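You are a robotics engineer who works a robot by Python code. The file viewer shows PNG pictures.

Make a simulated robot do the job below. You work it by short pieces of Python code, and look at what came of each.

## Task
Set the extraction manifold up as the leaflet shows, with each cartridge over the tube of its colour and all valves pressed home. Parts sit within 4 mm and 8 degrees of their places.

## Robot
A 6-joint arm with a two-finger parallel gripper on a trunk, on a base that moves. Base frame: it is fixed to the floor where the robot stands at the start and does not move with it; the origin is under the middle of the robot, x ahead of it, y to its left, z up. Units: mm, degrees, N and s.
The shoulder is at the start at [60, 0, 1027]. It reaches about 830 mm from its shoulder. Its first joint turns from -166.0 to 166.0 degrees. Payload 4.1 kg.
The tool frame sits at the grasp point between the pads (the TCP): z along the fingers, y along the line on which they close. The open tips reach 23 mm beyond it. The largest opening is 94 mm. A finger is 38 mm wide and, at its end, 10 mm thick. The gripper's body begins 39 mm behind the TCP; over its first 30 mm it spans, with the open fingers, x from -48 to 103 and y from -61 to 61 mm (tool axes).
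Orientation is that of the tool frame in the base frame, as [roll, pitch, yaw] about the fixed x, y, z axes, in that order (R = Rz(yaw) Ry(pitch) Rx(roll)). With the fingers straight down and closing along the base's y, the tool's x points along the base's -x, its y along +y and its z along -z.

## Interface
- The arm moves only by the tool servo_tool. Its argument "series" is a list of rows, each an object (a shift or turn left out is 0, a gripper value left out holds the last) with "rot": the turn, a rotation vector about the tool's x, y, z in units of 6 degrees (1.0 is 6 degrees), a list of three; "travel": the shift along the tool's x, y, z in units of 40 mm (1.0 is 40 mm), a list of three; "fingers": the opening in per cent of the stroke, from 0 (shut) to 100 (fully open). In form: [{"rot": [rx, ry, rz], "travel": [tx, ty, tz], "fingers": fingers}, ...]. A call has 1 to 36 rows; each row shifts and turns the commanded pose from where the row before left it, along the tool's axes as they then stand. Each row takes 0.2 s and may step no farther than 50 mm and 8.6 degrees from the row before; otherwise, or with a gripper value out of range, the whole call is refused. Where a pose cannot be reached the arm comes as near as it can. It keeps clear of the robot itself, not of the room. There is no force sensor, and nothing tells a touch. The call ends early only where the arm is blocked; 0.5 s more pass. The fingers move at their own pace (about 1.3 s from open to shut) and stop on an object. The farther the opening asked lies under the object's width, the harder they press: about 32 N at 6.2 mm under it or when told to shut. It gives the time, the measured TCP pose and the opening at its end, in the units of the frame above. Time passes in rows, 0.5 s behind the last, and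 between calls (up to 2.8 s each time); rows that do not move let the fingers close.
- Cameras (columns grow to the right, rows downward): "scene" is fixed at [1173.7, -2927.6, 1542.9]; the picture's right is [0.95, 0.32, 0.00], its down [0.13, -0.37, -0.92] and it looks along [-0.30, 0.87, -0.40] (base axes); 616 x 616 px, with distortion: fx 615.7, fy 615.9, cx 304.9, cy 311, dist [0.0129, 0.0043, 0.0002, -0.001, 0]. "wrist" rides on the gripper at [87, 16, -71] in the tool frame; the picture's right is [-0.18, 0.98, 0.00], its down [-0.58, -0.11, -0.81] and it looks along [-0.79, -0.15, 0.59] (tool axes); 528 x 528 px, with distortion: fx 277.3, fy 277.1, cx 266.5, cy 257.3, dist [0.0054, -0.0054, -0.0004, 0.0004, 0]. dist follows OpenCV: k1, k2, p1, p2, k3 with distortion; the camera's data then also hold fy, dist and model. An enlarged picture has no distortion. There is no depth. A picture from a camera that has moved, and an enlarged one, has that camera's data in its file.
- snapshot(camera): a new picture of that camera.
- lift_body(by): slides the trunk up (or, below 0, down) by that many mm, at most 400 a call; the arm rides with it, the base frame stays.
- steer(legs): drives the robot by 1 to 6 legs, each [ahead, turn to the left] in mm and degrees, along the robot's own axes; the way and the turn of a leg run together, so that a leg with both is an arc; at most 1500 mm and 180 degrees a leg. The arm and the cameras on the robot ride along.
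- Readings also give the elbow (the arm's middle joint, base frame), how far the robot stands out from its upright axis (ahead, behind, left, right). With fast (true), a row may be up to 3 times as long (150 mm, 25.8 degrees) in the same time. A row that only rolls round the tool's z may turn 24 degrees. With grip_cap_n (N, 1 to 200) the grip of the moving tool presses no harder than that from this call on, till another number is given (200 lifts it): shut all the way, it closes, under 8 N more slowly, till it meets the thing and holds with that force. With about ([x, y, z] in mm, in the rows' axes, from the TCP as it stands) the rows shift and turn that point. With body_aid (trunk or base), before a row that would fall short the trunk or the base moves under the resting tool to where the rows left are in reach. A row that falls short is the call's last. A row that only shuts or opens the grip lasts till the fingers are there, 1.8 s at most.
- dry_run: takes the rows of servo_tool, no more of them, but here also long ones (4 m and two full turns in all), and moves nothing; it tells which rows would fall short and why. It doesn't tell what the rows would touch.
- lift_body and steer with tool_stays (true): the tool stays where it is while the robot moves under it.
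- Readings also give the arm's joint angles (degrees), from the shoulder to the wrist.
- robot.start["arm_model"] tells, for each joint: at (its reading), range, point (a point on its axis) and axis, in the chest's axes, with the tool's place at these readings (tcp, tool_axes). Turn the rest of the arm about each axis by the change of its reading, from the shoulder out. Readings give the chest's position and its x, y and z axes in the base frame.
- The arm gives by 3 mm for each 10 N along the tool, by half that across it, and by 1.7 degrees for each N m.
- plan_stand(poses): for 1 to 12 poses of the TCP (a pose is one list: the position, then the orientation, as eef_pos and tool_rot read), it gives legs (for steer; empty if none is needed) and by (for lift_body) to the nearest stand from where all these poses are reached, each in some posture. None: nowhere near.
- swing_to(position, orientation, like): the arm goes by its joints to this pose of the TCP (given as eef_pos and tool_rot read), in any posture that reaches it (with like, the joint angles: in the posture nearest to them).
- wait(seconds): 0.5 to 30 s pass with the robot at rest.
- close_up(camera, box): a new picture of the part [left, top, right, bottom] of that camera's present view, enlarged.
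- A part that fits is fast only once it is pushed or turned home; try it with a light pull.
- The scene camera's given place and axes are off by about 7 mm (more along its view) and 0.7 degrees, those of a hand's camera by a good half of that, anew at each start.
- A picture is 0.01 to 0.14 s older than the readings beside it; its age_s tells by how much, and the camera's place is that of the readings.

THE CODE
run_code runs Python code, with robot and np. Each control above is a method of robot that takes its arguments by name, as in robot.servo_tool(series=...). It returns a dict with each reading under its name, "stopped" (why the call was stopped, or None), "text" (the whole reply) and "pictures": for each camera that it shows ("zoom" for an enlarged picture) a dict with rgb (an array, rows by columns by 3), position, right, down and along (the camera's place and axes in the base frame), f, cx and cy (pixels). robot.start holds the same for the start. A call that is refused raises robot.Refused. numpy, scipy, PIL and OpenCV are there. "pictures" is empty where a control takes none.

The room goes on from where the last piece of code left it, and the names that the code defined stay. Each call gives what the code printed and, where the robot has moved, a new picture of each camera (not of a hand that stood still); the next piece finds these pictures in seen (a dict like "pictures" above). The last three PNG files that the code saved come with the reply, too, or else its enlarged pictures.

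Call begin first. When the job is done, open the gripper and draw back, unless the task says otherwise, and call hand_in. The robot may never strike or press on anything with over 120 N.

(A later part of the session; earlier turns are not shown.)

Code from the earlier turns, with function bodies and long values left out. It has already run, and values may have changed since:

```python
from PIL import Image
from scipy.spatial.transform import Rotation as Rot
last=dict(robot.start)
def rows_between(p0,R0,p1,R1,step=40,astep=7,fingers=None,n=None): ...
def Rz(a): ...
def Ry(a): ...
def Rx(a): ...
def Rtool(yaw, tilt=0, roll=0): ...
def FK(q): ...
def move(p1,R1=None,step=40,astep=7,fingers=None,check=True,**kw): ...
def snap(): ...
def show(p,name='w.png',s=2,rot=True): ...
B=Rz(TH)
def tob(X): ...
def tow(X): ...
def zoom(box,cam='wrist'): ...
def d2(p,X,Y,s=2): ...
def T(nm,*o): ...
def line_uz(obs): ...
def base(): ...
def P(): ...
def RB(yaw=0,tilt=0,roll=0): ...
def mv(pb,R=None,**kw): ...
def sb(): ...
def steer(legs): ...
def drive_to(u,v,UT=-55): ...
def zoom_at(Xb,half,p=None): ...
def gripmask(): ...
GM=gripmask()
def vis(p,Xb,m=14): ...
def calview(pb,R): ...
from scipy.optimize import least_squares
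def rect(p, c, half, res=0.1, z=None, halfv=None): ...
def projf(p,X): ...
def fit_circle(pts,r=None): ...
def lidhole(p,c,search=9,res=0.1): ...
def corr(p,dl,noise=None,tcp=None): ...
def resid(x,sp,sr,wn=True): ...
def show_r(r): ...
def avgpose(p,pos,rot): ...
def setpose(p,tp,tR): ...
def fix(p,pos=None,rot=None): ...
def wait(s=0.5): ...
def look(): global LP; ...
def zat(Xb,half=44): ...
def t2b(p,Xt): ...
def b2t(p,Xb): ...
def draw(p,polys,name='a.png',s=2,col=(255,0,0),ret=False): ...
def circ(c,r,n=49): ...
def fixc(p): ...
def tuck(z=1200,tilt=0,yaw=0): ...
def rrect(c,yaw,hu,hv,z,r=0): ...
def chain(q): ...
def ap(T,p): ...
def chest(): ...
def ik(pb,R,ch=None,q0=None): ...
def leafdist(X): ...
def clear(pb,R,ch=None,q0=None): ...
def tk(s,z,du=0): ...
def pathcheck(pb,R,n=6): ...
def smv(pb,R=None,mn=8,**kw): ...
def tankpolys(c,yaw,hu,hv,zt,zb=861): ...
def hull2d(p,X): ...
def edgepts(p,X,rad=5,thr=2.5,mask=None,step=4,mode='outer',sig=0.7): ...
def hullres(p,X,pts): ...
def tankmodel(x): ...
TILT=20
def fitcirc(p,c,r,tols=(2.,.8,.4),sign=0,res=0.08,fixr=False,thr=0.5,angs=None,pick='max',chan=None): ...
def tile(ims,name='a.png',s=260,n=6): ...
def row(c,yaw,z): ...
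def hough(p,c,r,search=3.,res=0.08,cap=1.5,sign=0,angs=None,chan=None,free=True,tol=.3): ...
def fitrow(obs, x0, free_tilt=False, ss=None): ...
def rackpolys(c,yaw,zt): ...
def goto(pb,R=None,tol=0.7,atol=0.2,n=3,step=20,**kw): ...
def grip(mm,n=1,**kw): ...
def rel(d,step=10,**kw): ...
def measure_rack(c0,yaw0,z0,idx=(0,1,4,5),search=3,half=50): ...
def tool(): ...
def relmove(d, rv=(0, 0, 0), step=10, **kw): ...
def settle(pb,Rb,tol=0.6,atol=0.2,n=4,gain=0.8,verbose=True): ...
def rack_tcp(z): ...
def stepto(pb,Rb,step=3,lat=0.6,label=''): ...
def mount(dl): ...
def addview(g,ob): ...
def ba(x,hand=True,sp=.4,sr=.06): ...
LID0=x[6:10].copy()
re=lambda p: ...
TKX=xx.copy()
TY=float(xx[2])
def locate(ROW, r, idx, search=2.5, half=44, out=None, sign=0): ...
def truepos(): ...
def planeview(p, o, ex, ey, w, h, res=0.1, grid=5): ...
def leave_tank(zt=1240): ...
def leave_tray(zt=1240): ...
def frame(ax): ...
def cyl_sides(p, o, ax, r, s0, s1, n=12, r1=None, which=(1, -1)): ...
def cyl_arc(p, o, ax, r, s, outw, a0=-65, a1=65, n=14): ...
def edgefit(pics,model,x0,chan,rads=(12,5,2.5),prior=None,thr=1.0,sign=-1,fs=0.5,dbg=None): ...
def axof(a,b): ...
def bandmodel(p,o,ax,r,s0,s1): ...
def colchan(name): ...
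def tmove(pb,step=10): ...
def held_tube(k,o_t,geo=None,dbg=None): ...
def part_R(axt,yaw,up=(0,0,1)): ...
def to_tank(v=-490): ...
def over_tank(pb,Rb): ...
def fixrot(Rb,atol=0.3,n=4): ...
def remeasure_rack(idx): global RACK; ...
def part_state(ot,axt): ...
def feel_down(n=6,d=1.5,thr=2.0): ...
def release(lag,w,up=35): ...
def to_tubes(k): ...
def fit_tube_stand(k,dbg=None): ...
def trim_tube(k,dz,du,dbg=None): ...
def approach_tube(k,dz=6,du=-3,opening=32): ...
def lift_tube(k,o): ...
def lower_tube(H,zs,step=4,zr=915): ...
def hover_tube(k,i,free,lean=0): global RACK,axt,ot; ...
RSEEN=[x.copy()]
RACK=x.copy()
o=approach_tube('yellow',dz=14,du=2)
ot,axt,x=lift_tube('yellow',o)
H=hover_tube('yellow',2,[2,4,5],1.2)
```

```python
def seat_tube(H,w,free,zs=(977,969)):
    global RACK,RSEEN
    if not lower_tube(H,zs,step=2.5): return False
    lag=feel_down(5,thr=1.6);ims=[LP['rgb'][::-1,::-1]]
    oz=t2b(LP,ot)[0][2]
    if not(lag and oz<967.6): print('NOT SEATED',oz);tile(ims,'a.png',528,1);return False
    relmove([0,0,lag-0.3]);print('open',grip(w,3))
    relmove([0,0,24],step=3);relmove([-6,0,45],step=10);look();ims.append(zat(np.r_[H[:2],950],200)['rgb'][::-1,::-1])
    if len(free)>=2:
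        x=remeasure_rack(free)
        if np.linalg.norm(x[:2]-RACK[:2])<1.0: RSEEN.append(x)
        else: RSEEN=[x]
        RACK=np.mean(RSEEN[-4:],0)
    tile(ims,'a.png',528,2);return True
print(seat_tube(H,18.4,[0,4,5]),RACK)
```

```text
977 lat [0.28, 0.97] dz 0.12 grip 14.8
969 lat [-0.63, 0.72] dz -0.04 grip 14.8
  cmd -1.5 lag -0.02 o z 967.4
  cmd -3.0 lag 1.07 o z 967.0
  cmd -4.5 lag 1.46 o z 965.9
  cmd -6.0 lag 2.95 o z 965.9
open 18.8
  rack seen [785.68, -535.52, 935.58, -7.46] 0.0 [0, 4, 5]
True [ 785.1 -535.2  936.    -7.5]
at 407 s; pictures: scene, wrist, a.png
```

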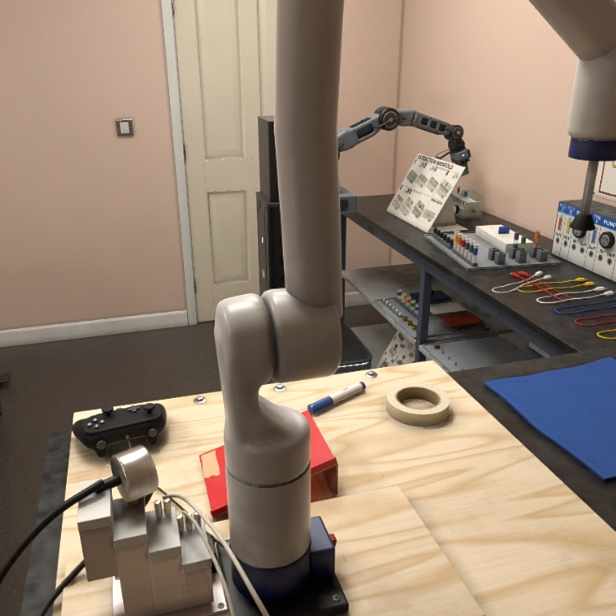

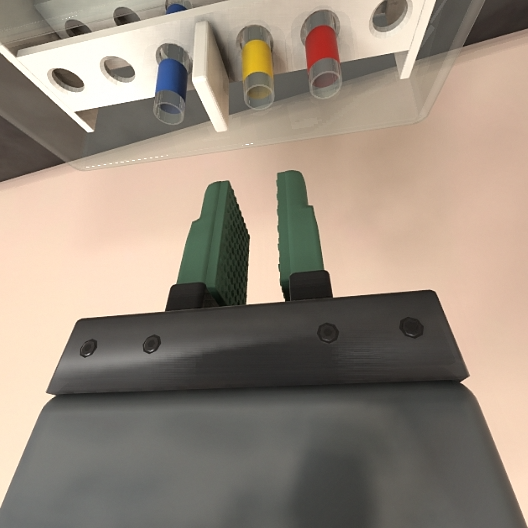

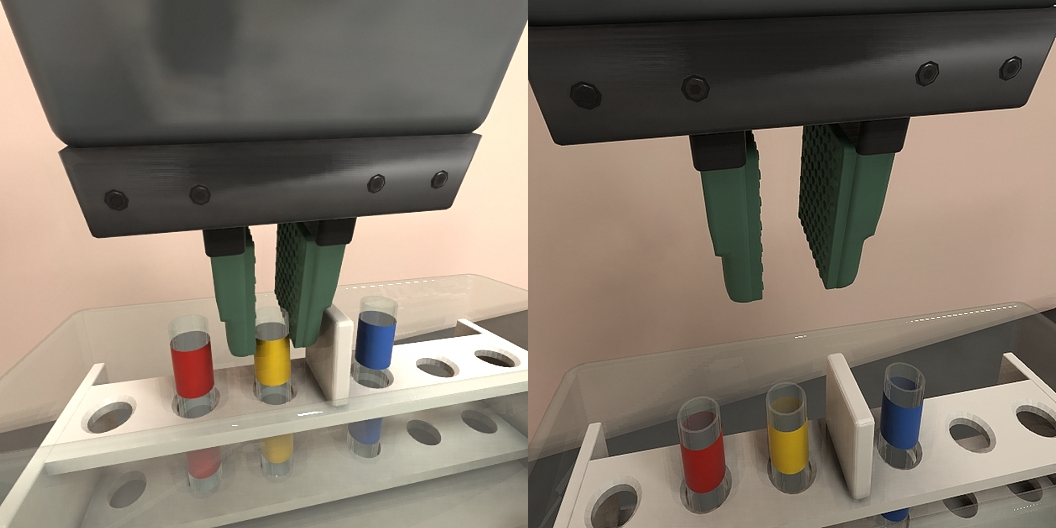

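```python
to_tubes('green');o=approach_tube('green',dz=14,du=2);print(o)
ot,axt,x=lift_tube('green',o)
H=hover_tube('green',0,[0,4,5],0)
```

```text
base [   46.4 -1283.9    -0. ]
green [602.21, -1285.42, 958.0, -0.09, -0.02] 0.22 1.0
green [601.69, -1285.91, 958.14, -0.06, -0.09] 0.13 1.0
  trim [ 0.1  0.  -0.1]
[ 9.4  0.  20.1]
grip 15.0
held green [601.81, -1284.81, 1087.79, 0.03, 0.18] 0.21 0.98 tool [9.25, 0.13, 19.65] [19.99, 0.12]
base [  50.  -491.8   -0. ]
rot err [-0.1  0.1 -0.2]
held green [798.04, -438.91, 1047.1, -0.06, -0.16] 0.23 0.98 tool [9.19, 0.11, 19.71] [20.06, 0.08]
  hole 4 rejected 10.480702204119012 0.32061520329429094
  hole 5 rejected None 0.0
  rack seen [785.24, -534.79, 935.97, -7.56] 0.0 [0]
tip - hole [ 0.4  1.3 21.1]
at 464 s; pictures: scene, wrist, b.png, a.png
```

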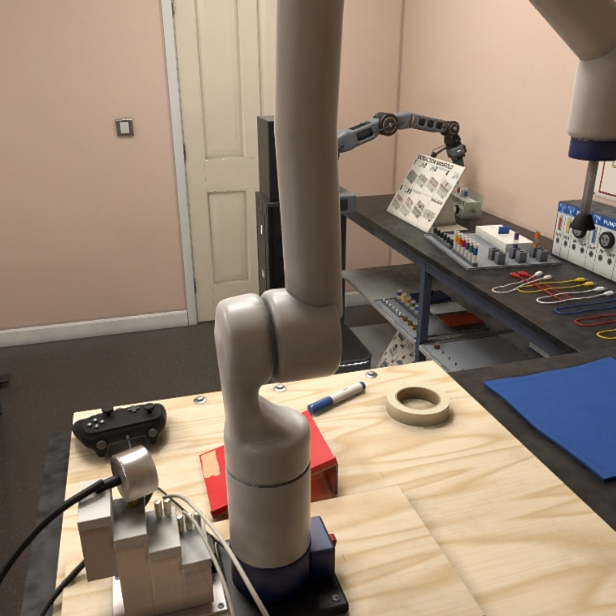

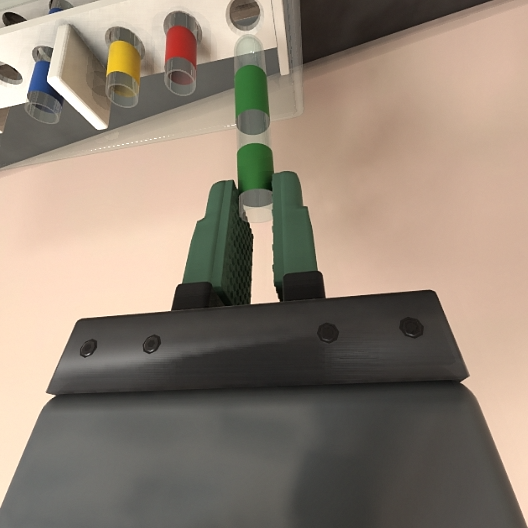

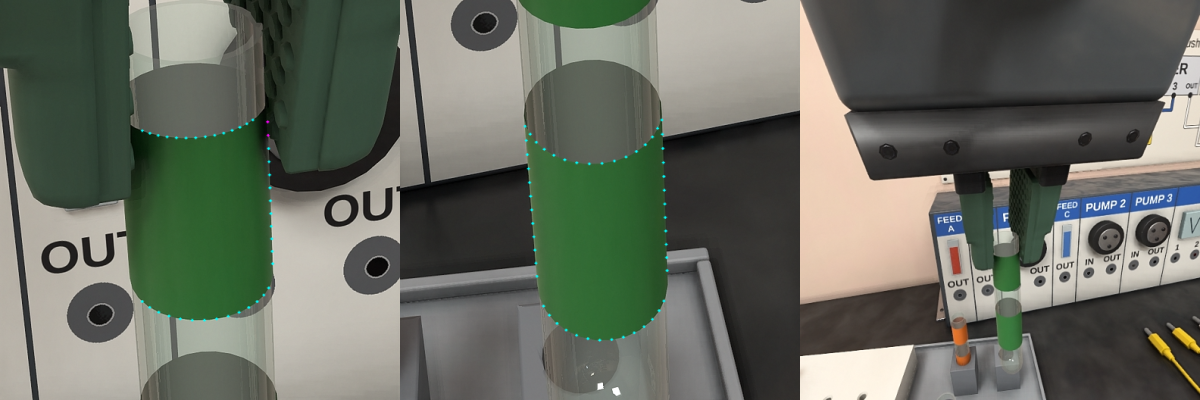

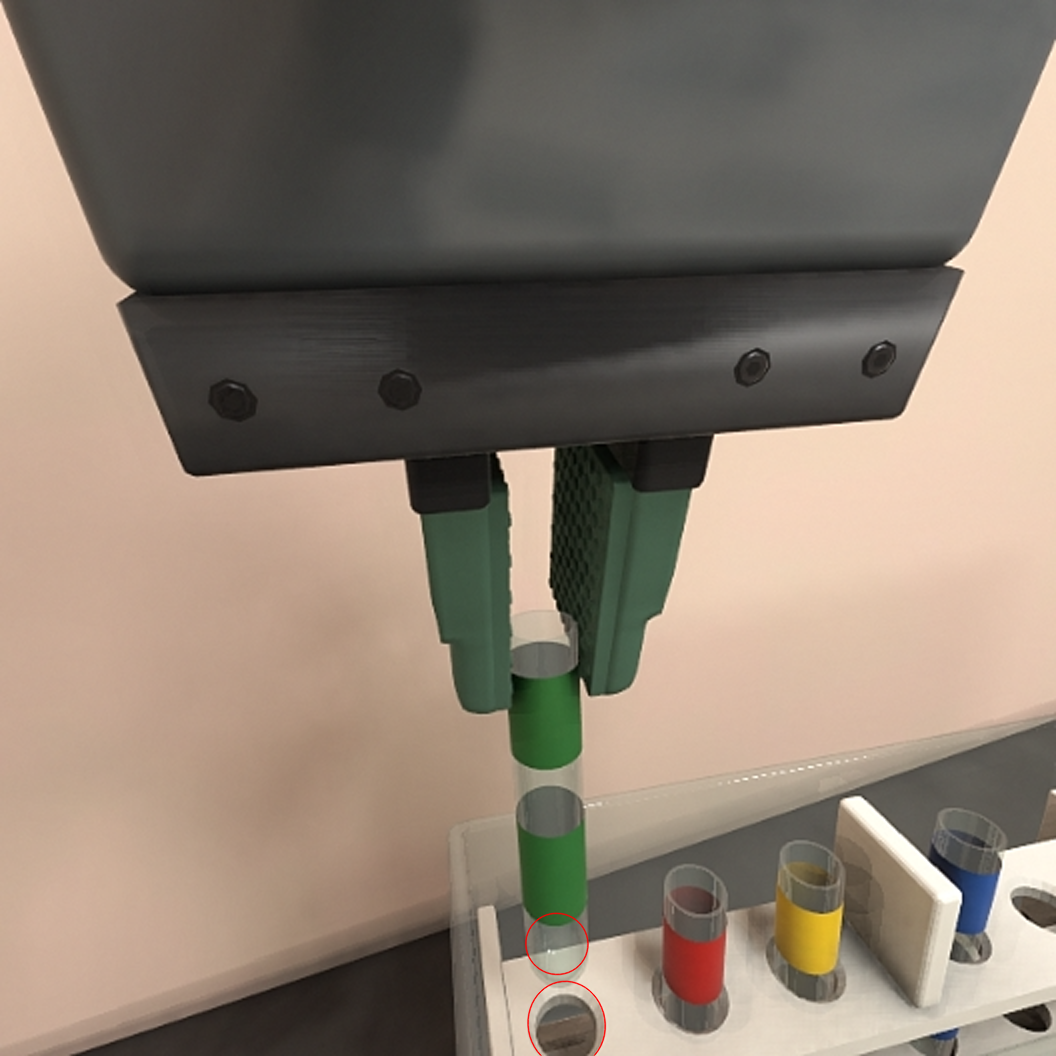

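```python
ok=lower_tube(H,[1035,1012,988]) and seat_tube(H,18.8,[])
print(ok)
if ok:
    Image.open('a.png').save('c.png')
    to_tubes('purple');o=approach_tube('purple',dz=14,du=2);print(o)
    ot,axt,x=lift_tube('purple',o)
    H=hover_tube('purple',5,[4,5],0)
```

```text
1035 lat [0.29, 0.32] dz 0.22 grip 15.1
1012 lat [-0.79, -0.57] dz 0.22 grip 15.1
988 lat [-1.02, -1.24] dz 0.88 grip 15.1
977 lat [0.84, -0.53] dz -1.35 grip 15.1
969 lat [0.56, 0.84] dz 1.11 grip 15.1
  cmd -1.5 lag -0.23 o z 968.4
  cmd -3.0 lag 0.11 o z 967.2
  cmd -4.5 lag 0.68 o z 966.3
  cmd -6.0 lag 2.13 o z 966.3
open 19.1
True
base [   44.8 -1235.1     0.2]
purple [607.24, -1236.56, 959.2, -0.12, 0.0] 0.19 1.0
purple [606.83, -1237.05, 957.73, 0.01, 0.01] 0.19 0.98
  trim [0.2 0.7 0.3]
purple [606.84, -1237.1, 957.78, 0.0, -0.0] 0.23 1.0
  trim [0.3 0.5 0.3]
[ 9.1  0.4 19.7]
grip 14.8
held purple [606.31, -1235.18, 1087.8, -0.05, -0.14] 0.24 0.99 tool [9.59, 0.13, 20.37] [20.33, 0.15]
base [  49.4 -543.3    0.4]
rot err [-0.3  0.1  0.3]
held purple [772.7, -630.54, 1048.63, -0.14, -0.34] 0.23 1.0 tool [9.59, 0.12, 20.35] [20.34, 0.08]
  hole 4 rejected 10.577202848443546 0.308139252855906
  rack seen [785.17, -535.3, 936.02, -7.45] 0.0 [5]
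tip - hole [ 0.2  0.4 22.7]
at 532 s; pictures: scene, wrist, c.png, b.png, a.png
```

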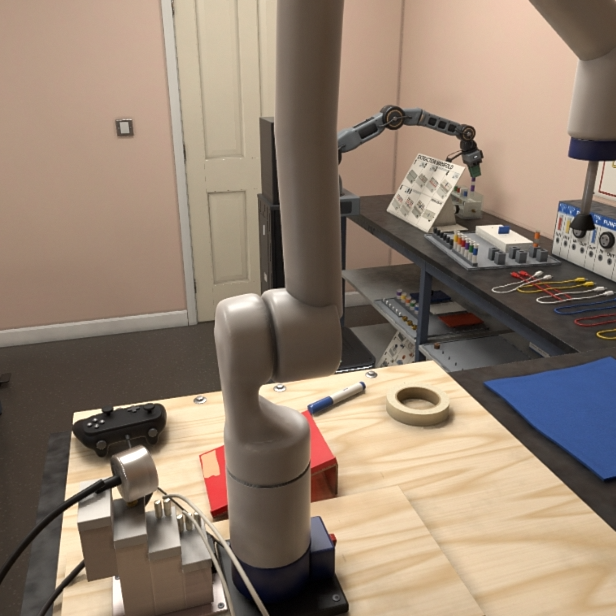

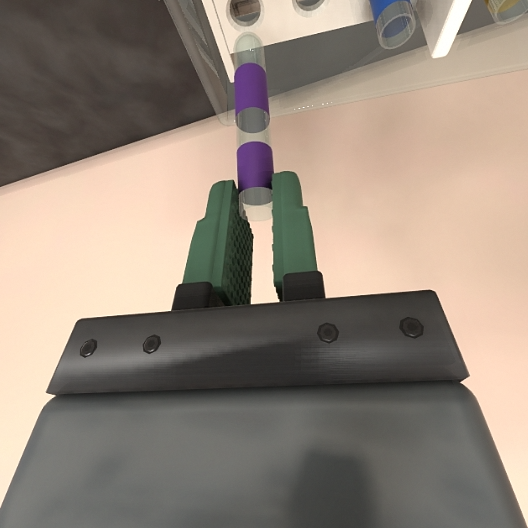

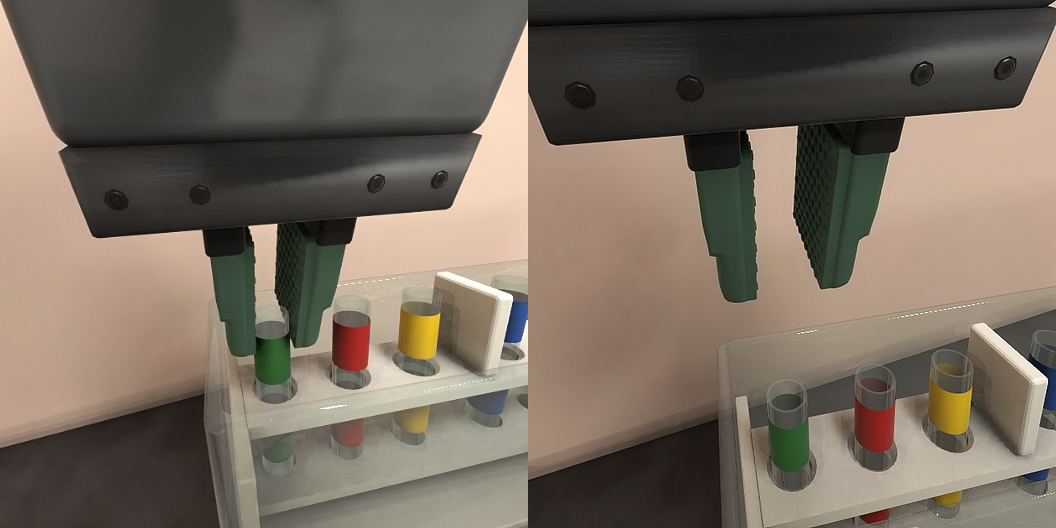

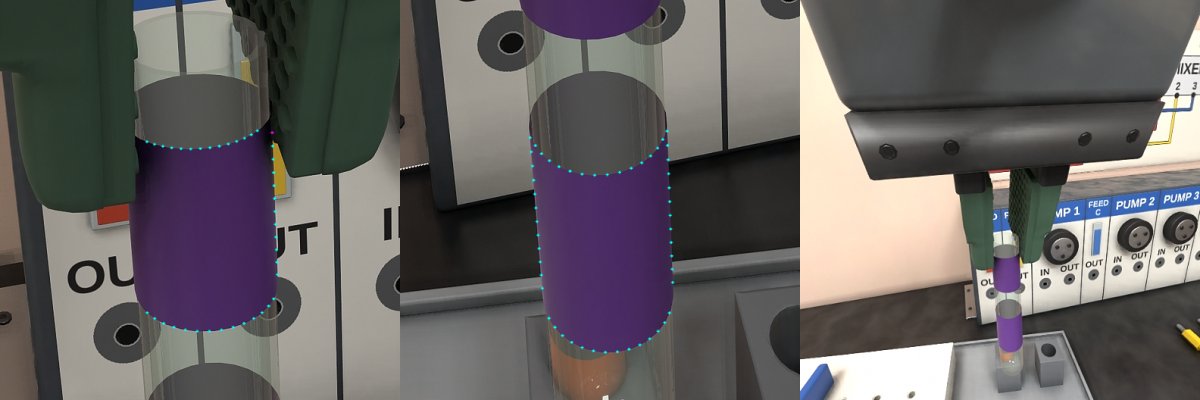

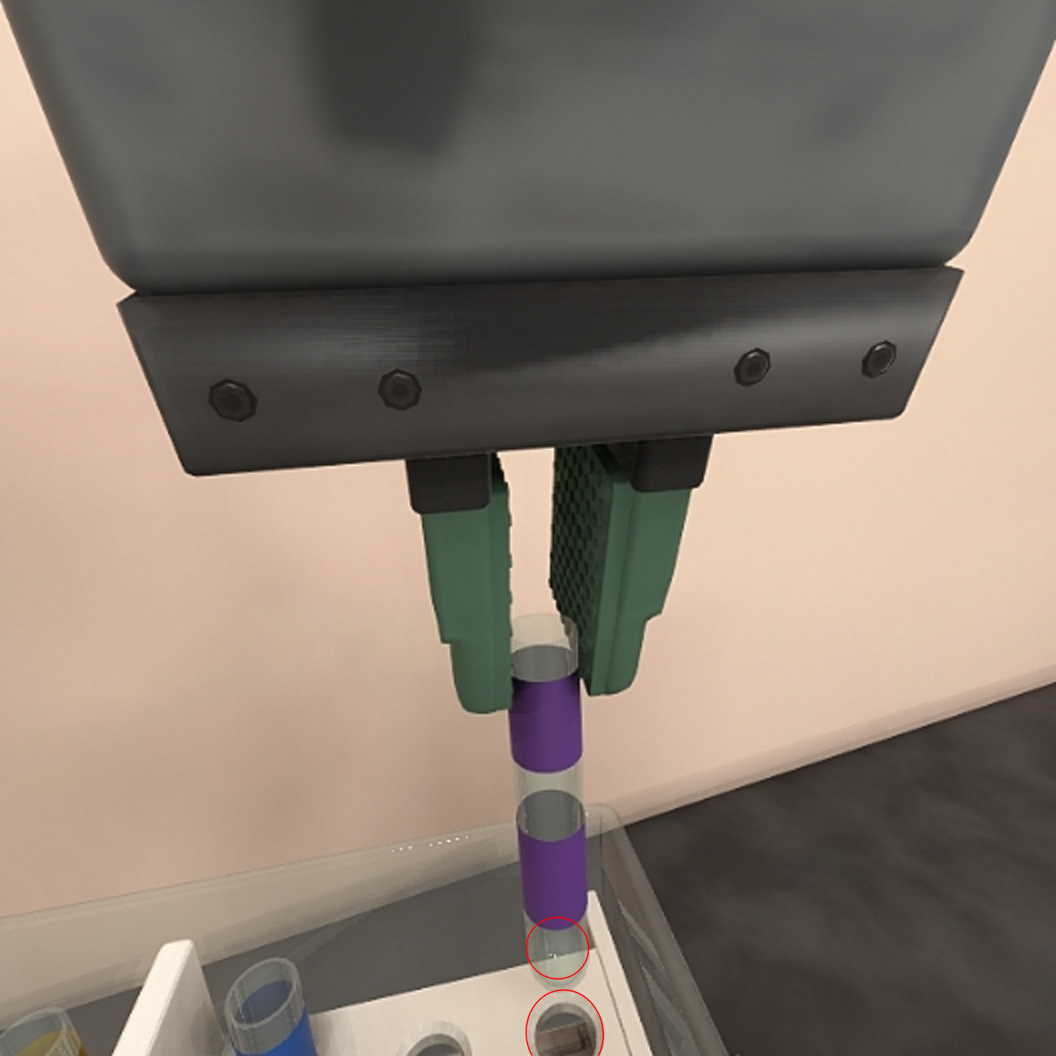

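```python
def lower_tube(H,zs,step=4,zr=915):
    for zz in zs:
        o,ax=part_state(ot,axt);m=o-ax*(o[2]-zr)/ax[2]
        d=np.r_[(H[:2]-m[:2])*0.3,zz-o[2]];relmove(d,step=step)
        o,ax=part_state(ot,axt);m=o-ax*(o[2]-zr)/ax[2];print(zz,'lat',np.round(m[:2]-H[:2],2).tolist(),'dz',round(o[2]-zz,2),'grip',last['grip_width'])
        if o[2]-zz>2.5: print('CONTACT');return False
    return True
ok=lower_tube(H,[1035,1012,988]) and seat_tube(H,19.5,[])
print(ok)
if ok:
    Image.open('a.png').save('c.png')
    to_tubes('orange');o=approach_tube('orange',dz=12,du=1);print(o)
    ot,axt,x=lift_tube('orange',o)
    H=hover_tube('orange',4,[4,4],0)
```

```text
1035 lat [-0.33, 0.91] dz -0.85 grip 14.8
1012 lat [-0.38, 0.44] dz -0.22 grip 14.8
988 lat [0.19, -0.11] dz -0.18 grip 14.8
977 lat [-0.57, 0.19] dz 1.29 grip 14.8
969 lat [-0.3, -0.17] dz -1.41 grip 14.8
  cmd -1.5 lag 0.81 o z 966.9
  cmd -3.0 lag 1.6 o z 966.2
  cmd -4.5 lag 3.0 o z 966.1
open 18.9
True
base [   47.6 -1243.6    -0.2]
orange [686.15, -1244.23, 958.87, -0.1, -0.02] 0.2 1.0
orange [686.44, -1244.19, 957.94, -0.03, 0.03] 0.21 1.0
  trim [-0.  -0.7 -1.3]
orange [686.74, -1244.66, 958.36, -0.1, 0.04] 0.23 1.0
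  trim [ 0.  -0.8 -0.3]
[ 7.8 -0.7 18.7]
grip 14.8
held orange [685.78, -1243.7, 1088.93, -0.08, -0.26] 0.23 0.97 tool [7.6, 0.13, 18.55] [19.92, 0.08]
base [  49.  -538.2   -0.1]
rot err [-0.3  0.1  0.2]
held orange [776.83, -591.98, 1048.52, -0.14, -0.32] 0.23 0.98 tool [7.73, 0.14, 18.37] [19.88, 0.04]
  rack seen [749.17, -527.06, 1049.7, -43.21] 0.0 [4, 4]
RACK MOVED?
at 602 s; pictures: scene, wrist, c.png, a.png, b.png
```

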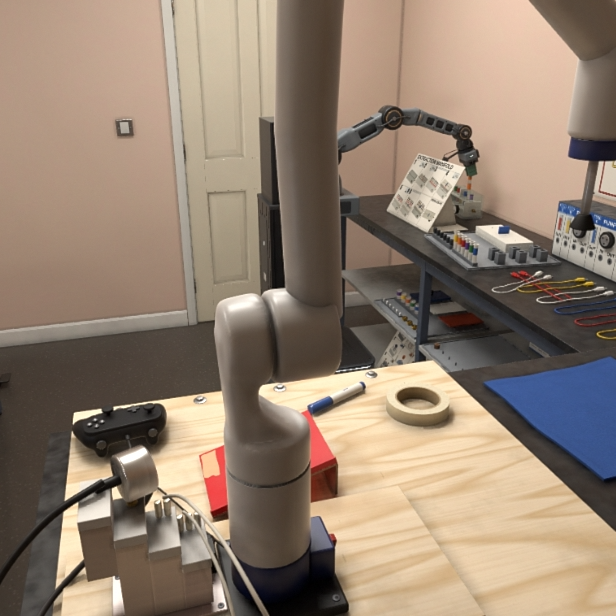

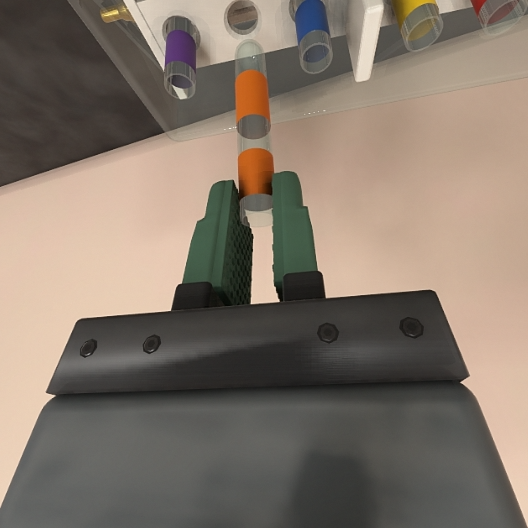

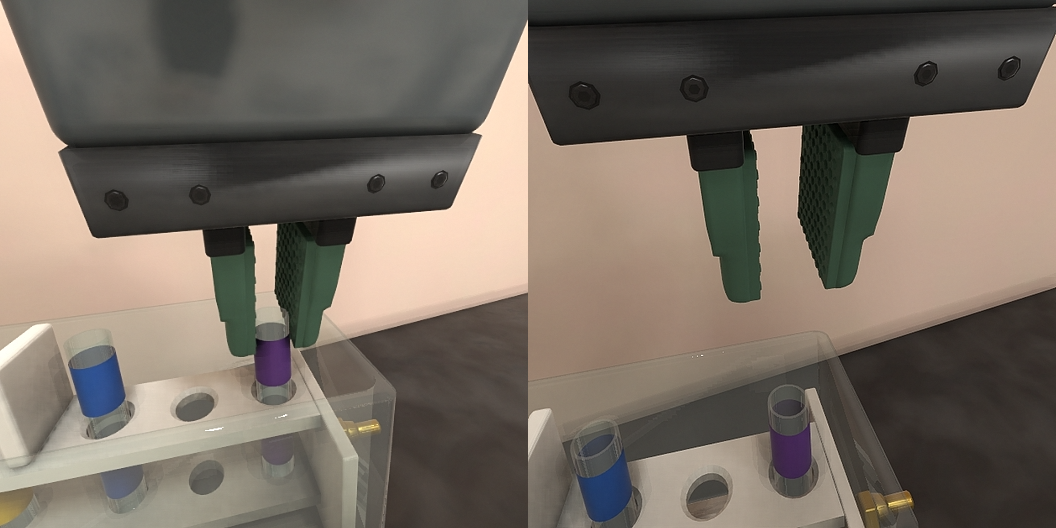

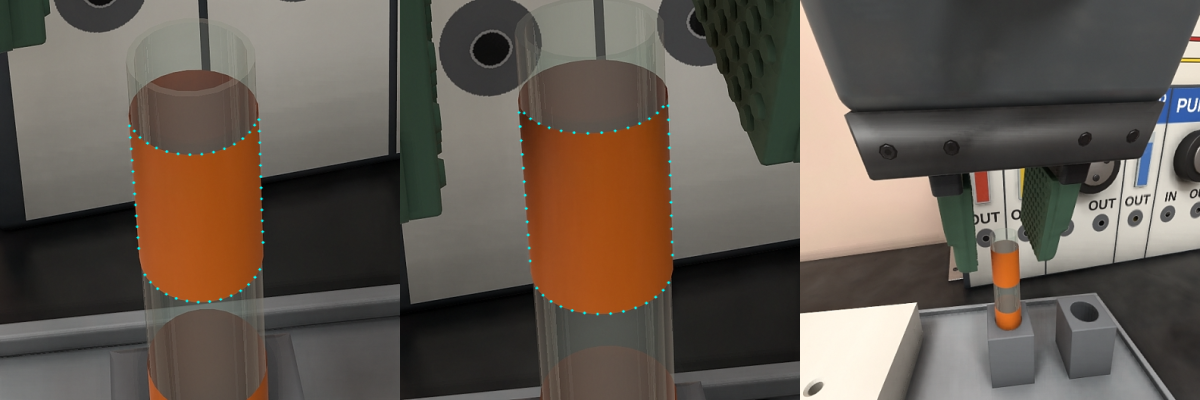

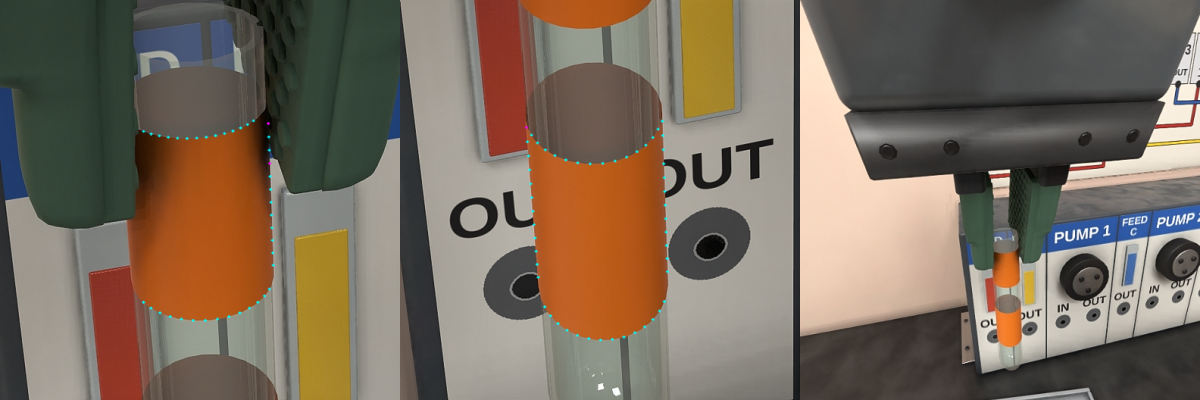

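```python
H=row(RACK[:2],RACK[3],RACK[2])[4];look();c,R,e,im,sc=hough(zat(H,50),H,10.5,4);print(c-H,R,sc)
o,ax=part_state(ot,axt);print('tip - hole',o-ax*90-c)
if np.linalg.norm(c-H)<1.6:
    ok=lower_tube(H,[1035,1012,988]) and seat_tube(H,20,[]);print(ok)
    if ok:
        smv(tk(0,1075,-10),RB(TY,14));wait();K7=look();show(K7,'b.png')
        xs=[]
        for k,i in zip(['green','red','yellow','blue','orange','purple'],range(6)):
            h=row(RACK[:2],RACK[3],965.8)[i];z=zat(h-[0,0,10],50)
            m=lambda x,p:bandmodel(p,x[:3],axof(x[3],x[4]),8.11,0,22)
            x,e,fr=edgefit([z],m,[*h,0,0],colchan(k),rads=(20,10,6,3),prior=lambda x:np.array([x[3]*1,x[4]*.1,(x[2]-965.8)*.3]),thr=2);print(k,x[:3]-h,x[3:],round(e,2),round(fr,2))
```

```text
[-0.5  0.7  0. ] 10.55703000749306 0.7970122586918874
tip - hole [ 0.2  2.6 22.5]
1035 lat [0.88, 1.33] dz 0.86 grip 14.9
1012 lat [0.19, -0.13] dz -0.41 grip 14.9
988 lat [-0.22, 1.34] dz 0.14 grip 14.9
977 lat [-0.41, -0.2] dz -2.31 grip 14.9
969 lat [-0.05, 1.57] dz 1.49 grip 14.9
  cmd -1.5 lag 0.02 o z 969.0
  cmd -3.0 lag 0.4 o z 967.9
  cmd -4.5 lag 1.07 o z 967.1
  cmd -6.0 lag 2.19 o z 966.7
open 19.5
True
green [0.1 0.8 0.3] [ 0.2 -0.2] 0.02 1.0
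red [-0.5 -0.1  0.7] [-0.  -0.1] 0.02 1.0
yellow [-0.2  0.9  0.4] [0.2 0.8] 0.13 1.0
blue [0.3 0.6 0.4] [-0.  -0.3] 0.05 1.0
orange [-0.6  0.1  0.6] [-0. -0.] 0.05 1.0
purple [-0.9  1.   0.7] [-0.  0.] 0.02 1.0
at 617 s; pictures: scene, wrist, a.png, b.png
```

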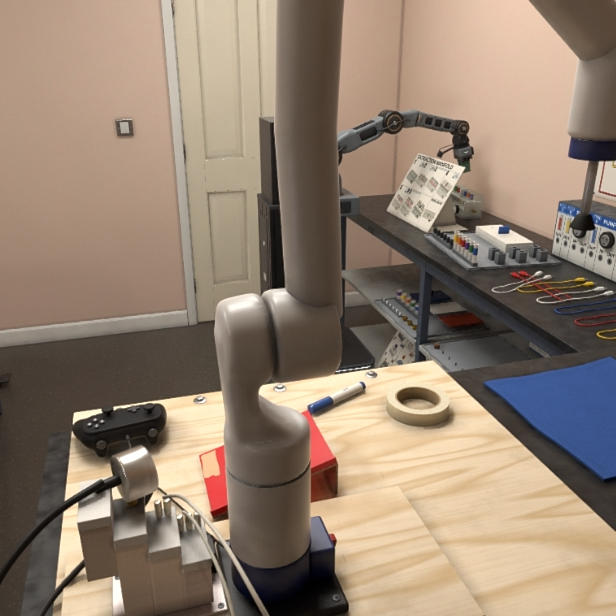

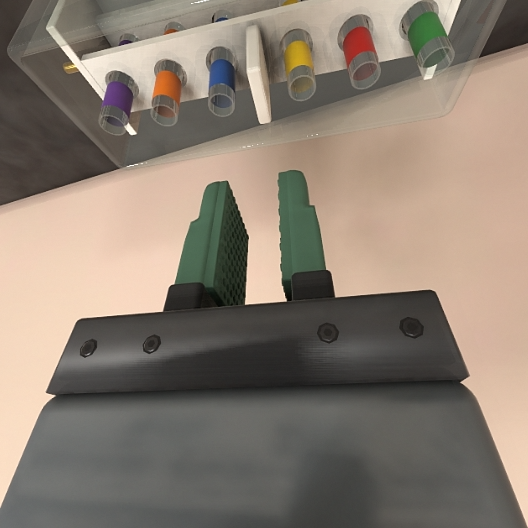

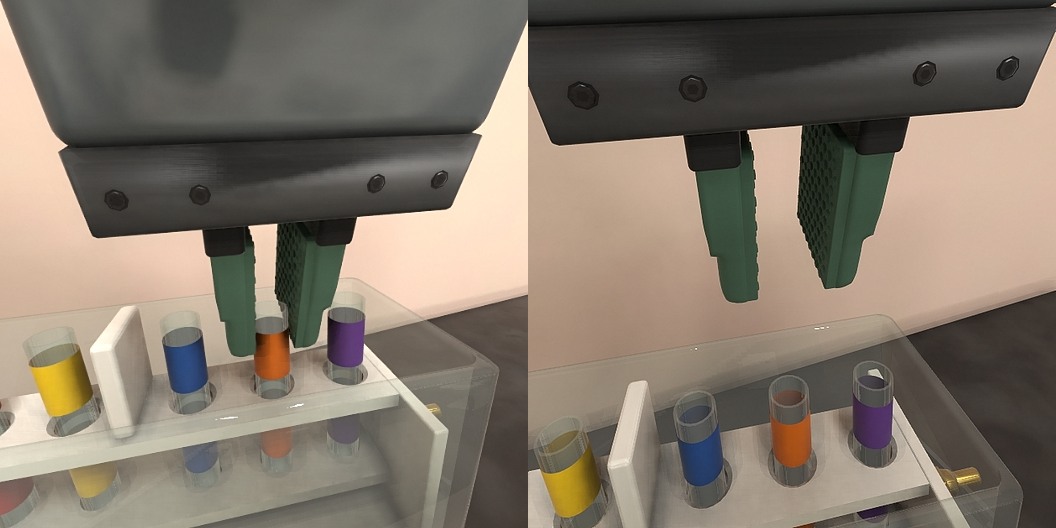

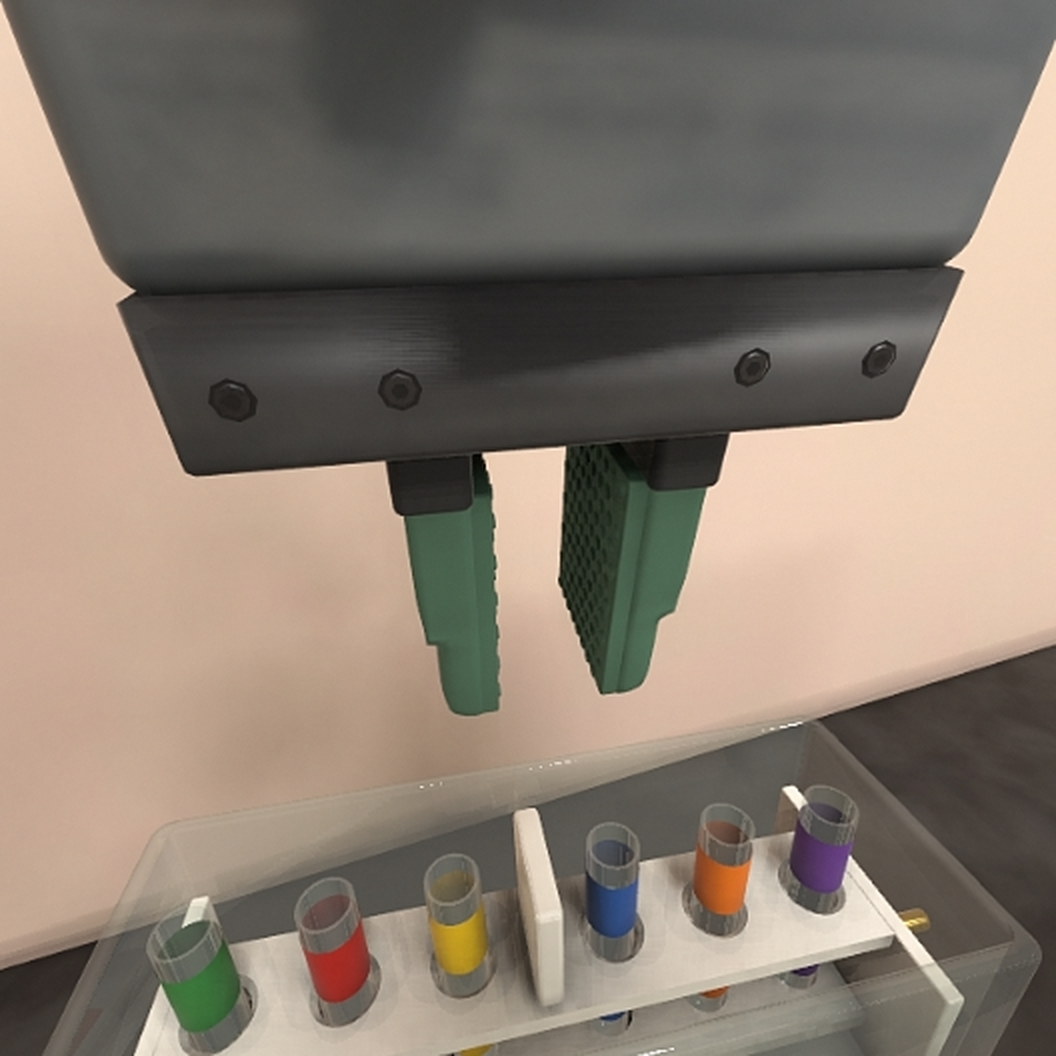

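```python
def fit_tank(pics,x0,top=True):
    xx=np.array(x0[:3],float)
    for rad in (5,3):
        mk=lambda x:tankmodel([*x,*TKX[3:]])
        E=[edgepts(p,mk(xx),rad,mask=m) for p,m in pics]
        s=least_squares(lambda x:np.concatenate([hullres(p,mk(x),e) for (p,m),e in zip(pics,E)]),xx,loss='cauchy',f_scale=.6);xx=s.x
    return xx,np.median(abs(s.fun))
print('tank',fit_tank([(K7,GM)],TKX),'was',TKX[:3],'rack',RACK)
leave_tank();drive_to(45,-1000)
smv([660,-1040,1080],RB(LID0[3],TILT));grip(36,grip_cap_n=200)
smv([672,-1042,985],RB(LID0[3],TILT),step=20);look()
def measure_lid(L,idx=(0,1,4,5),search=3,out=None,free=False):
    obs=[];ims=[]
    for i in idx:
        h=row(L[:2],L[3],L[2])[i];z=zat(h,44);c,R,e,im,sc=hough(z,h,4.79,search);ims.append(im)
        if R is not None and abs(R-4.79)<.2 and sc>.45: obs.append((z,i,c))
        else: print('  hole',i,'rejected',R,sc)
    if out: tile(ims,out,n=len(ims))
    x,e,X=fitrow(obs,L[:4],free);print('  lid',np.round(x,2).tolist(),round(e,2),[o[1] for o in obs]);return x,X
x,X=measure_lid(LID0,out='a.png')
def lidpolys(L): return [rrect(L[:2],L[3],55,131,L[2]),(rrect(L[:2],L[3],55,131,L[2]-32),(0,160,0)),(rrect(L[:2],L[3],22,4,L[2]+27),(0,255,255))]+[circ(h,4.8) for h in row(L[:2],L[3],L[2])]
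draw(LP,lidpolys(x),'b.png');LID1=x.copy()
```

```text
tank (array([ 784.8, -536.1,   -7.4]), np.float64(0.24428006487448783)) was [ 785.5 -536.1   -7.7] rack [ 785.2 -535.3  936.    -7.5]
base [  41.9 -996.1   -0.4]
  lid [682.57, -1044.05, 900.11, -5.96] 0.02 [0, 1, 4, 5]
at 640 s; pictures: scene, wrist, a.png, b.png
```

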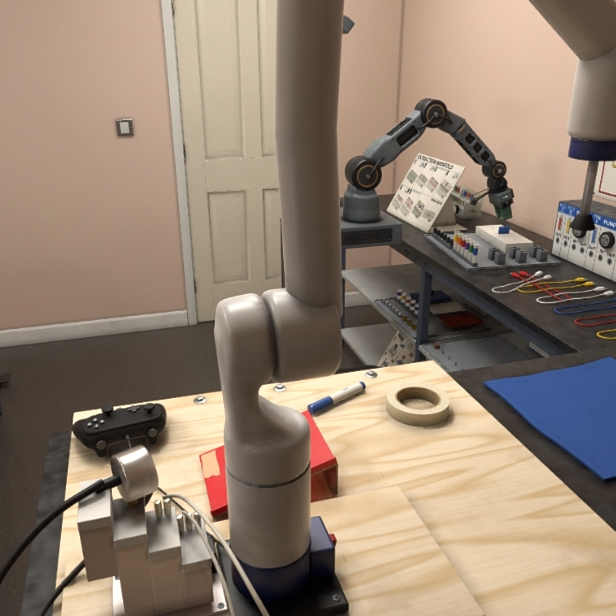

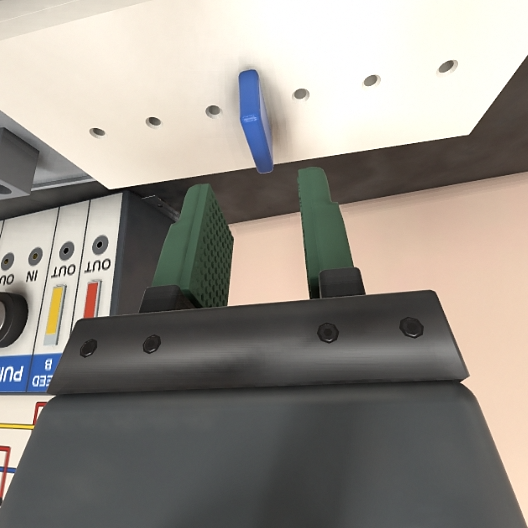

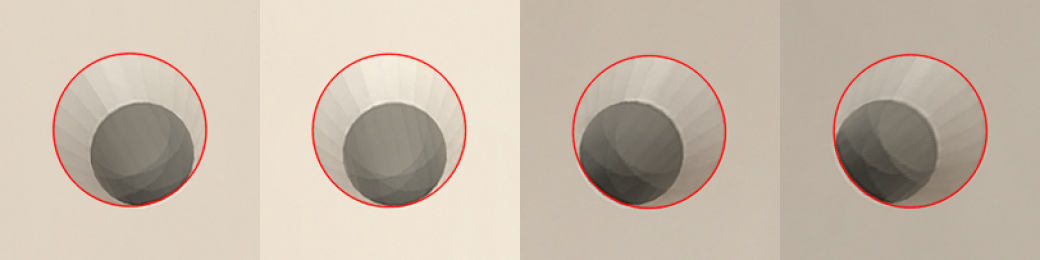

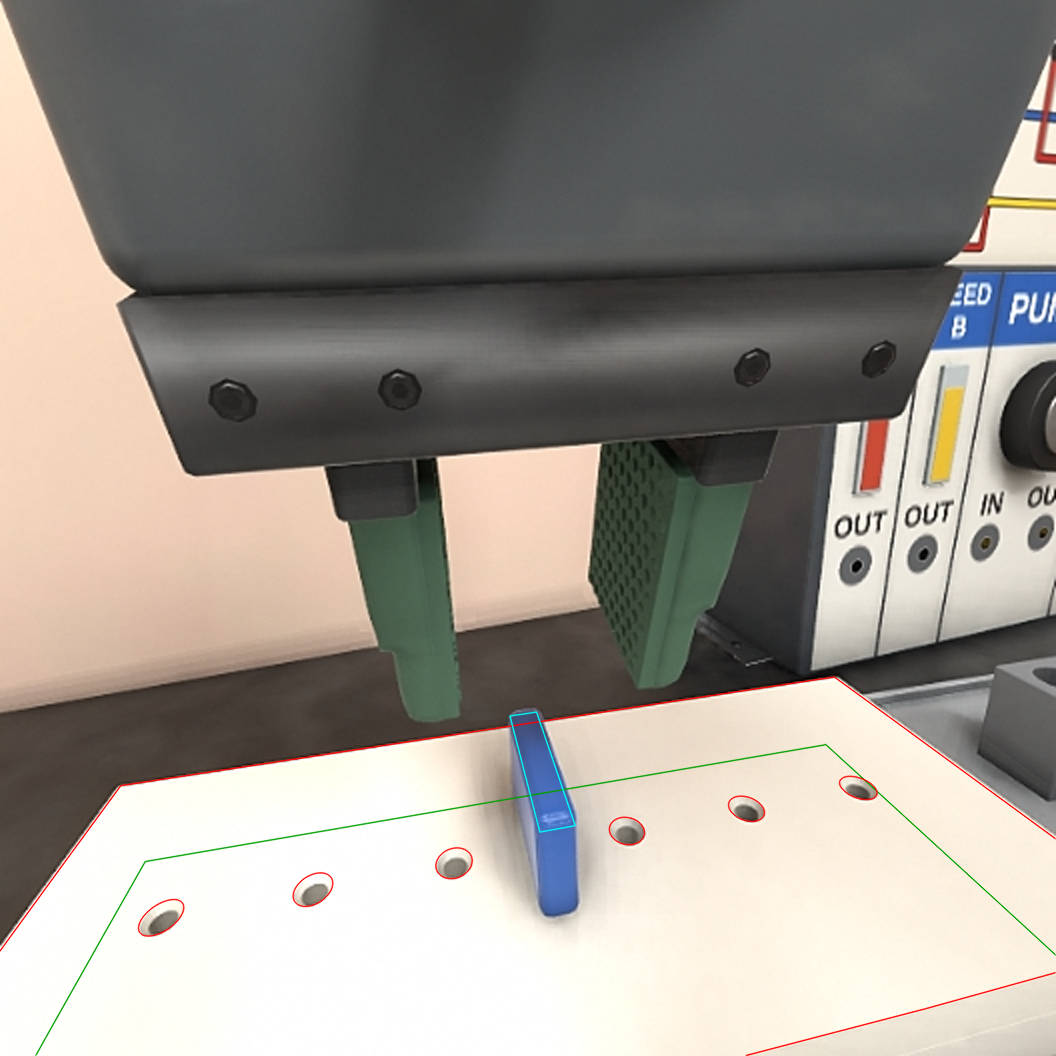

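```python
Rl=B.T@RB(LID1[3],TILT);fixrot(Rl)
look();x,X=measure_lid(LID1)
G=np.r_[x[:2]+Rz(x[3])[:2,:2]@[-4.5,0],x[2]+32]
relmove(G+[0,0,12]-tob(LP['tp']));relmove([0,0,-12],step=4);look();x,X=measure_lid(LID1)
d=np.r_[x[:2]+Rz(x[3])[:2,:2]@[-4.5,0],x[2]+32]-tob(LP['tp']);print('trim',d)
if np.abs(d).max()>0.7: relmove(d)
look();x,X=measure_lid(LID1);Lt0=b2t(LP,X);Rl0=B.T@LP['tR'];pre=LP
print('grip',grip(0,3))
relmove([0,0,12],step=3);relmove([0,0,50],step=10);wait();look()
c=t2b(LP,Lt0.mean(0))[0];x,X=measure_lid(np.r_[c,LID1[3]],free=True,out='a.png');Lt=b2t(LP,X);print(Lt.mean(0),Lt0.mean(0),np.degrees((Lt[0]-Lt[5])/192))
draw(LP,lidpolys(x),'b.png')
z=zoom([465,190,545,260],'scene');show(z,'c.png',1,False)
```

```text
lid [682.58, -1044.07, 900.08, -5.95] 0.03 [0, 1, 4, 5]
  lid [682.17, -1042.5, 899.93, -6.01] 0.02 [0, 1, 4, 5]
trim [-0.6 -0.   0.2]
  lid [682.17, -1042.5, 899.93, -6.01] 0.02 [0, 1, 4, 5]
grip 9.8
  lid [683.3, -1041.81, 961.83, -5.79, -0.07] 0.02 [0, 1, 4, 5]
[ 6.9  0.2 31.2] [ 7.   0.  31.3] [ 0.  57.3 -0.1]
at 647 s; pictures: scene, wrist, a.png, b.png, c.png
```

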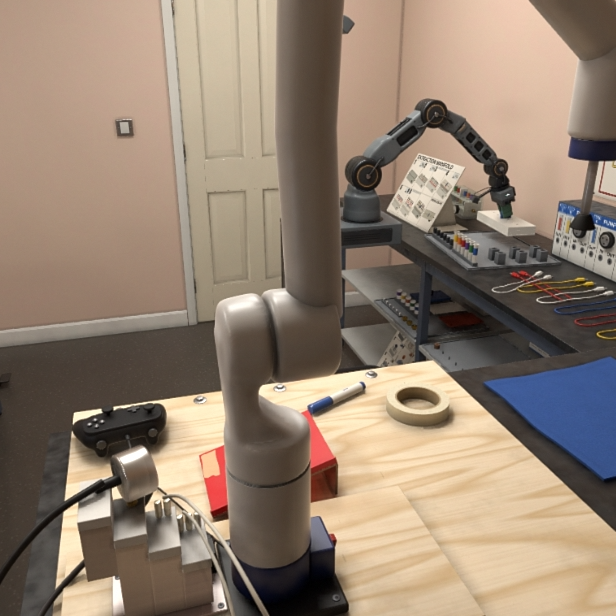

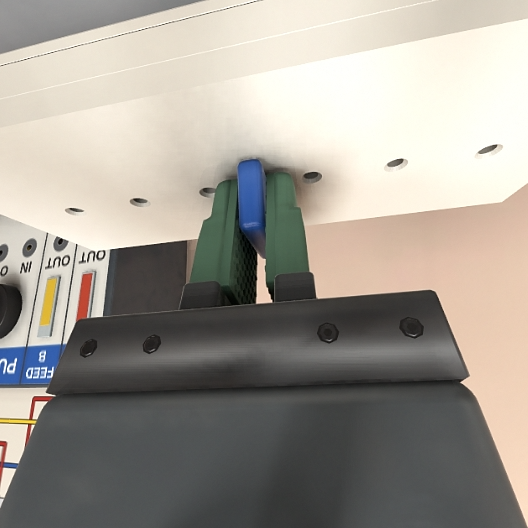

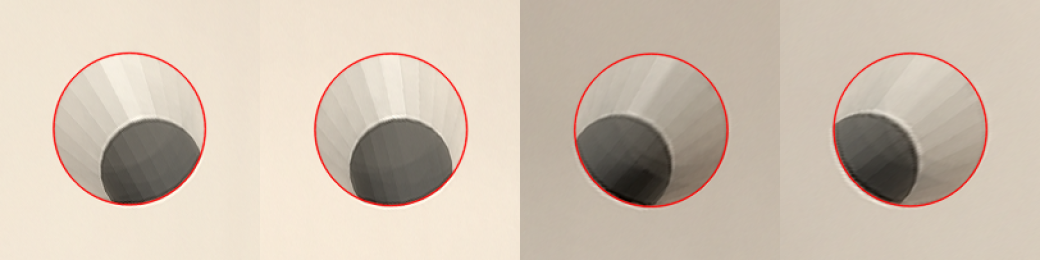

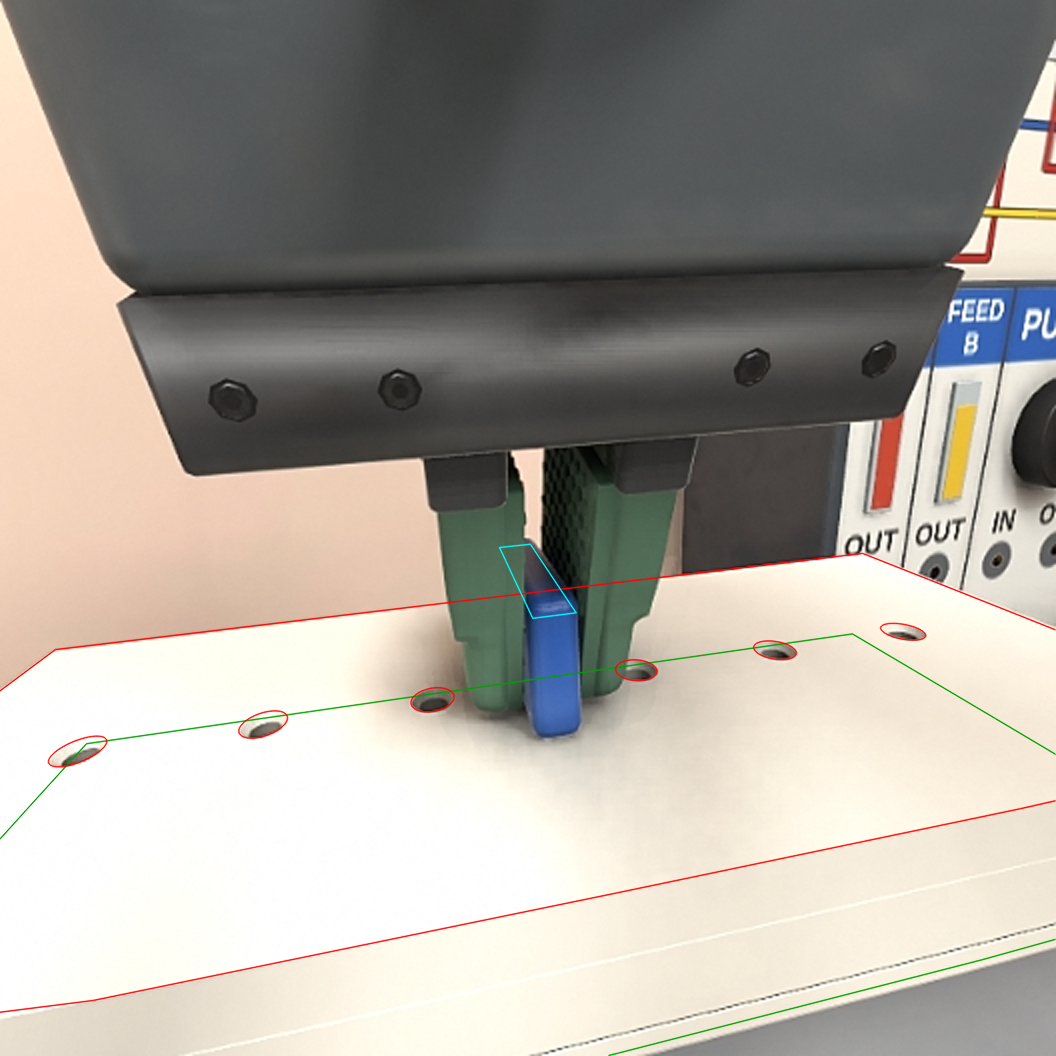

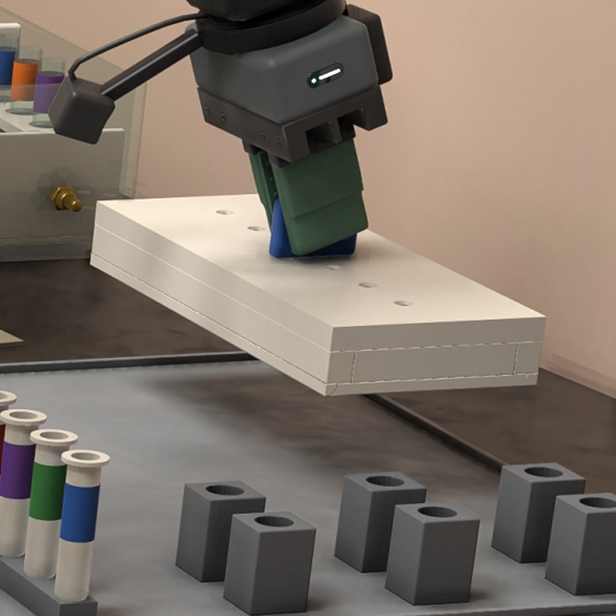

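```python
Lc=Lt.mean(0);LR=(B.T@LP['tR']).T@Rz(x[3])@Rx(x[4])
TK=np.array([785.1,-536.1]);TY=-7.5
smv([640,-1040,1120],step=25)
to_tank(-510)
Rr=Rz(TY)@LR.T
def lid_tcp(z): return np.r_[TK,z]-Rr@Lc
smv([690,-536,1275],B@Rr,step=30);smv([745,-536,1215],step=25);smv(lid_tcp(1115),step=20);smv(lid_tcp(1025),B@Rr,step=15)
for k in range(4):
    p,R=tool();rv=Rot.from_matrix(Rr@R.T).as_rotvec(degrees=True);print(rv)
    if np.abs(rv).max()<0.22: break
    relmove([0,0,0],rv*0.6)
look();c=t2b(LP,Lc)[0];x,X=measure_lid(np.r_[c,TY],free=True);print(b2t(LP,X).mean(0),Lc)
draw(LP,lidpolys(x)+[(rrect(TK,TY,48,125,964,5),(255,255,0))],'b.png')
z=zoom([430,165,500,230],'scene');show(z,'c.png',2,False)
```

```text
base [  50.5 -507.7    0.1]
[ 0.  -0.1  0. ]
  hole 0 rejected 4.886964600635492 0.151246996835143
  hole 1 rejected 4.7590454618416755 0.1354634463193879
  hole 4 rejected 4.841799480897522 0.14418011984658663
  hole 5 rejected 4.926231363946127 0.14943572474602654
Traceback (most recent call last):
  File "code67", line 13, in <module>
    look();c=t2b(LP,Lc)[0];x,X=measure_lid(np.r_[c,TY],free=True);print(b2t(LP,X).mean(0),Lc)
                               ~~~~~~~~~~~^^^^^^^^^^^^^^^^^^^^^^^
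  File "code65", line 20, in measure_lid
    x,e,X=fitrow(obs,L[:4],free);print('  lid',np.round(x,2).tolist(),round(e,2),[o[1] for o in obs]);return x,X
          ~~~~~~^^^^^^^^^^^^^^^^
  File "code36", line 25, in fitrow
    s=least_squares(f,list(x0)+([0] if free_tilt else []),loss='soft_l1',f_scale=0.1)
  File "code36", line 24, in f
    X=pts(x);return np.concatenate([(projf(p,tow(X[i]))[0]-q)*np.linalg.norm(tow(X[i])-p['position'])/p['f'] for (p,i,c),q in zip(obs,uv)])
                    ~~~~~~~~~~~~~~^^^^^^^^^^^^^^^^^^^^^^^^^^^^^^^^^^^^^^^^^^^^^^^^^^^^^^^^^^^^^^^^^^^^^^^^^^^^^^^^^^^^^^^^^^^^^^^^^^^^^^^^^
ValueError: need at least one array to concatenate
at 671 s; pictures: scene, wrist, 1127_zoom.png, 1128_zoom.png, 1129_zoom.png
```

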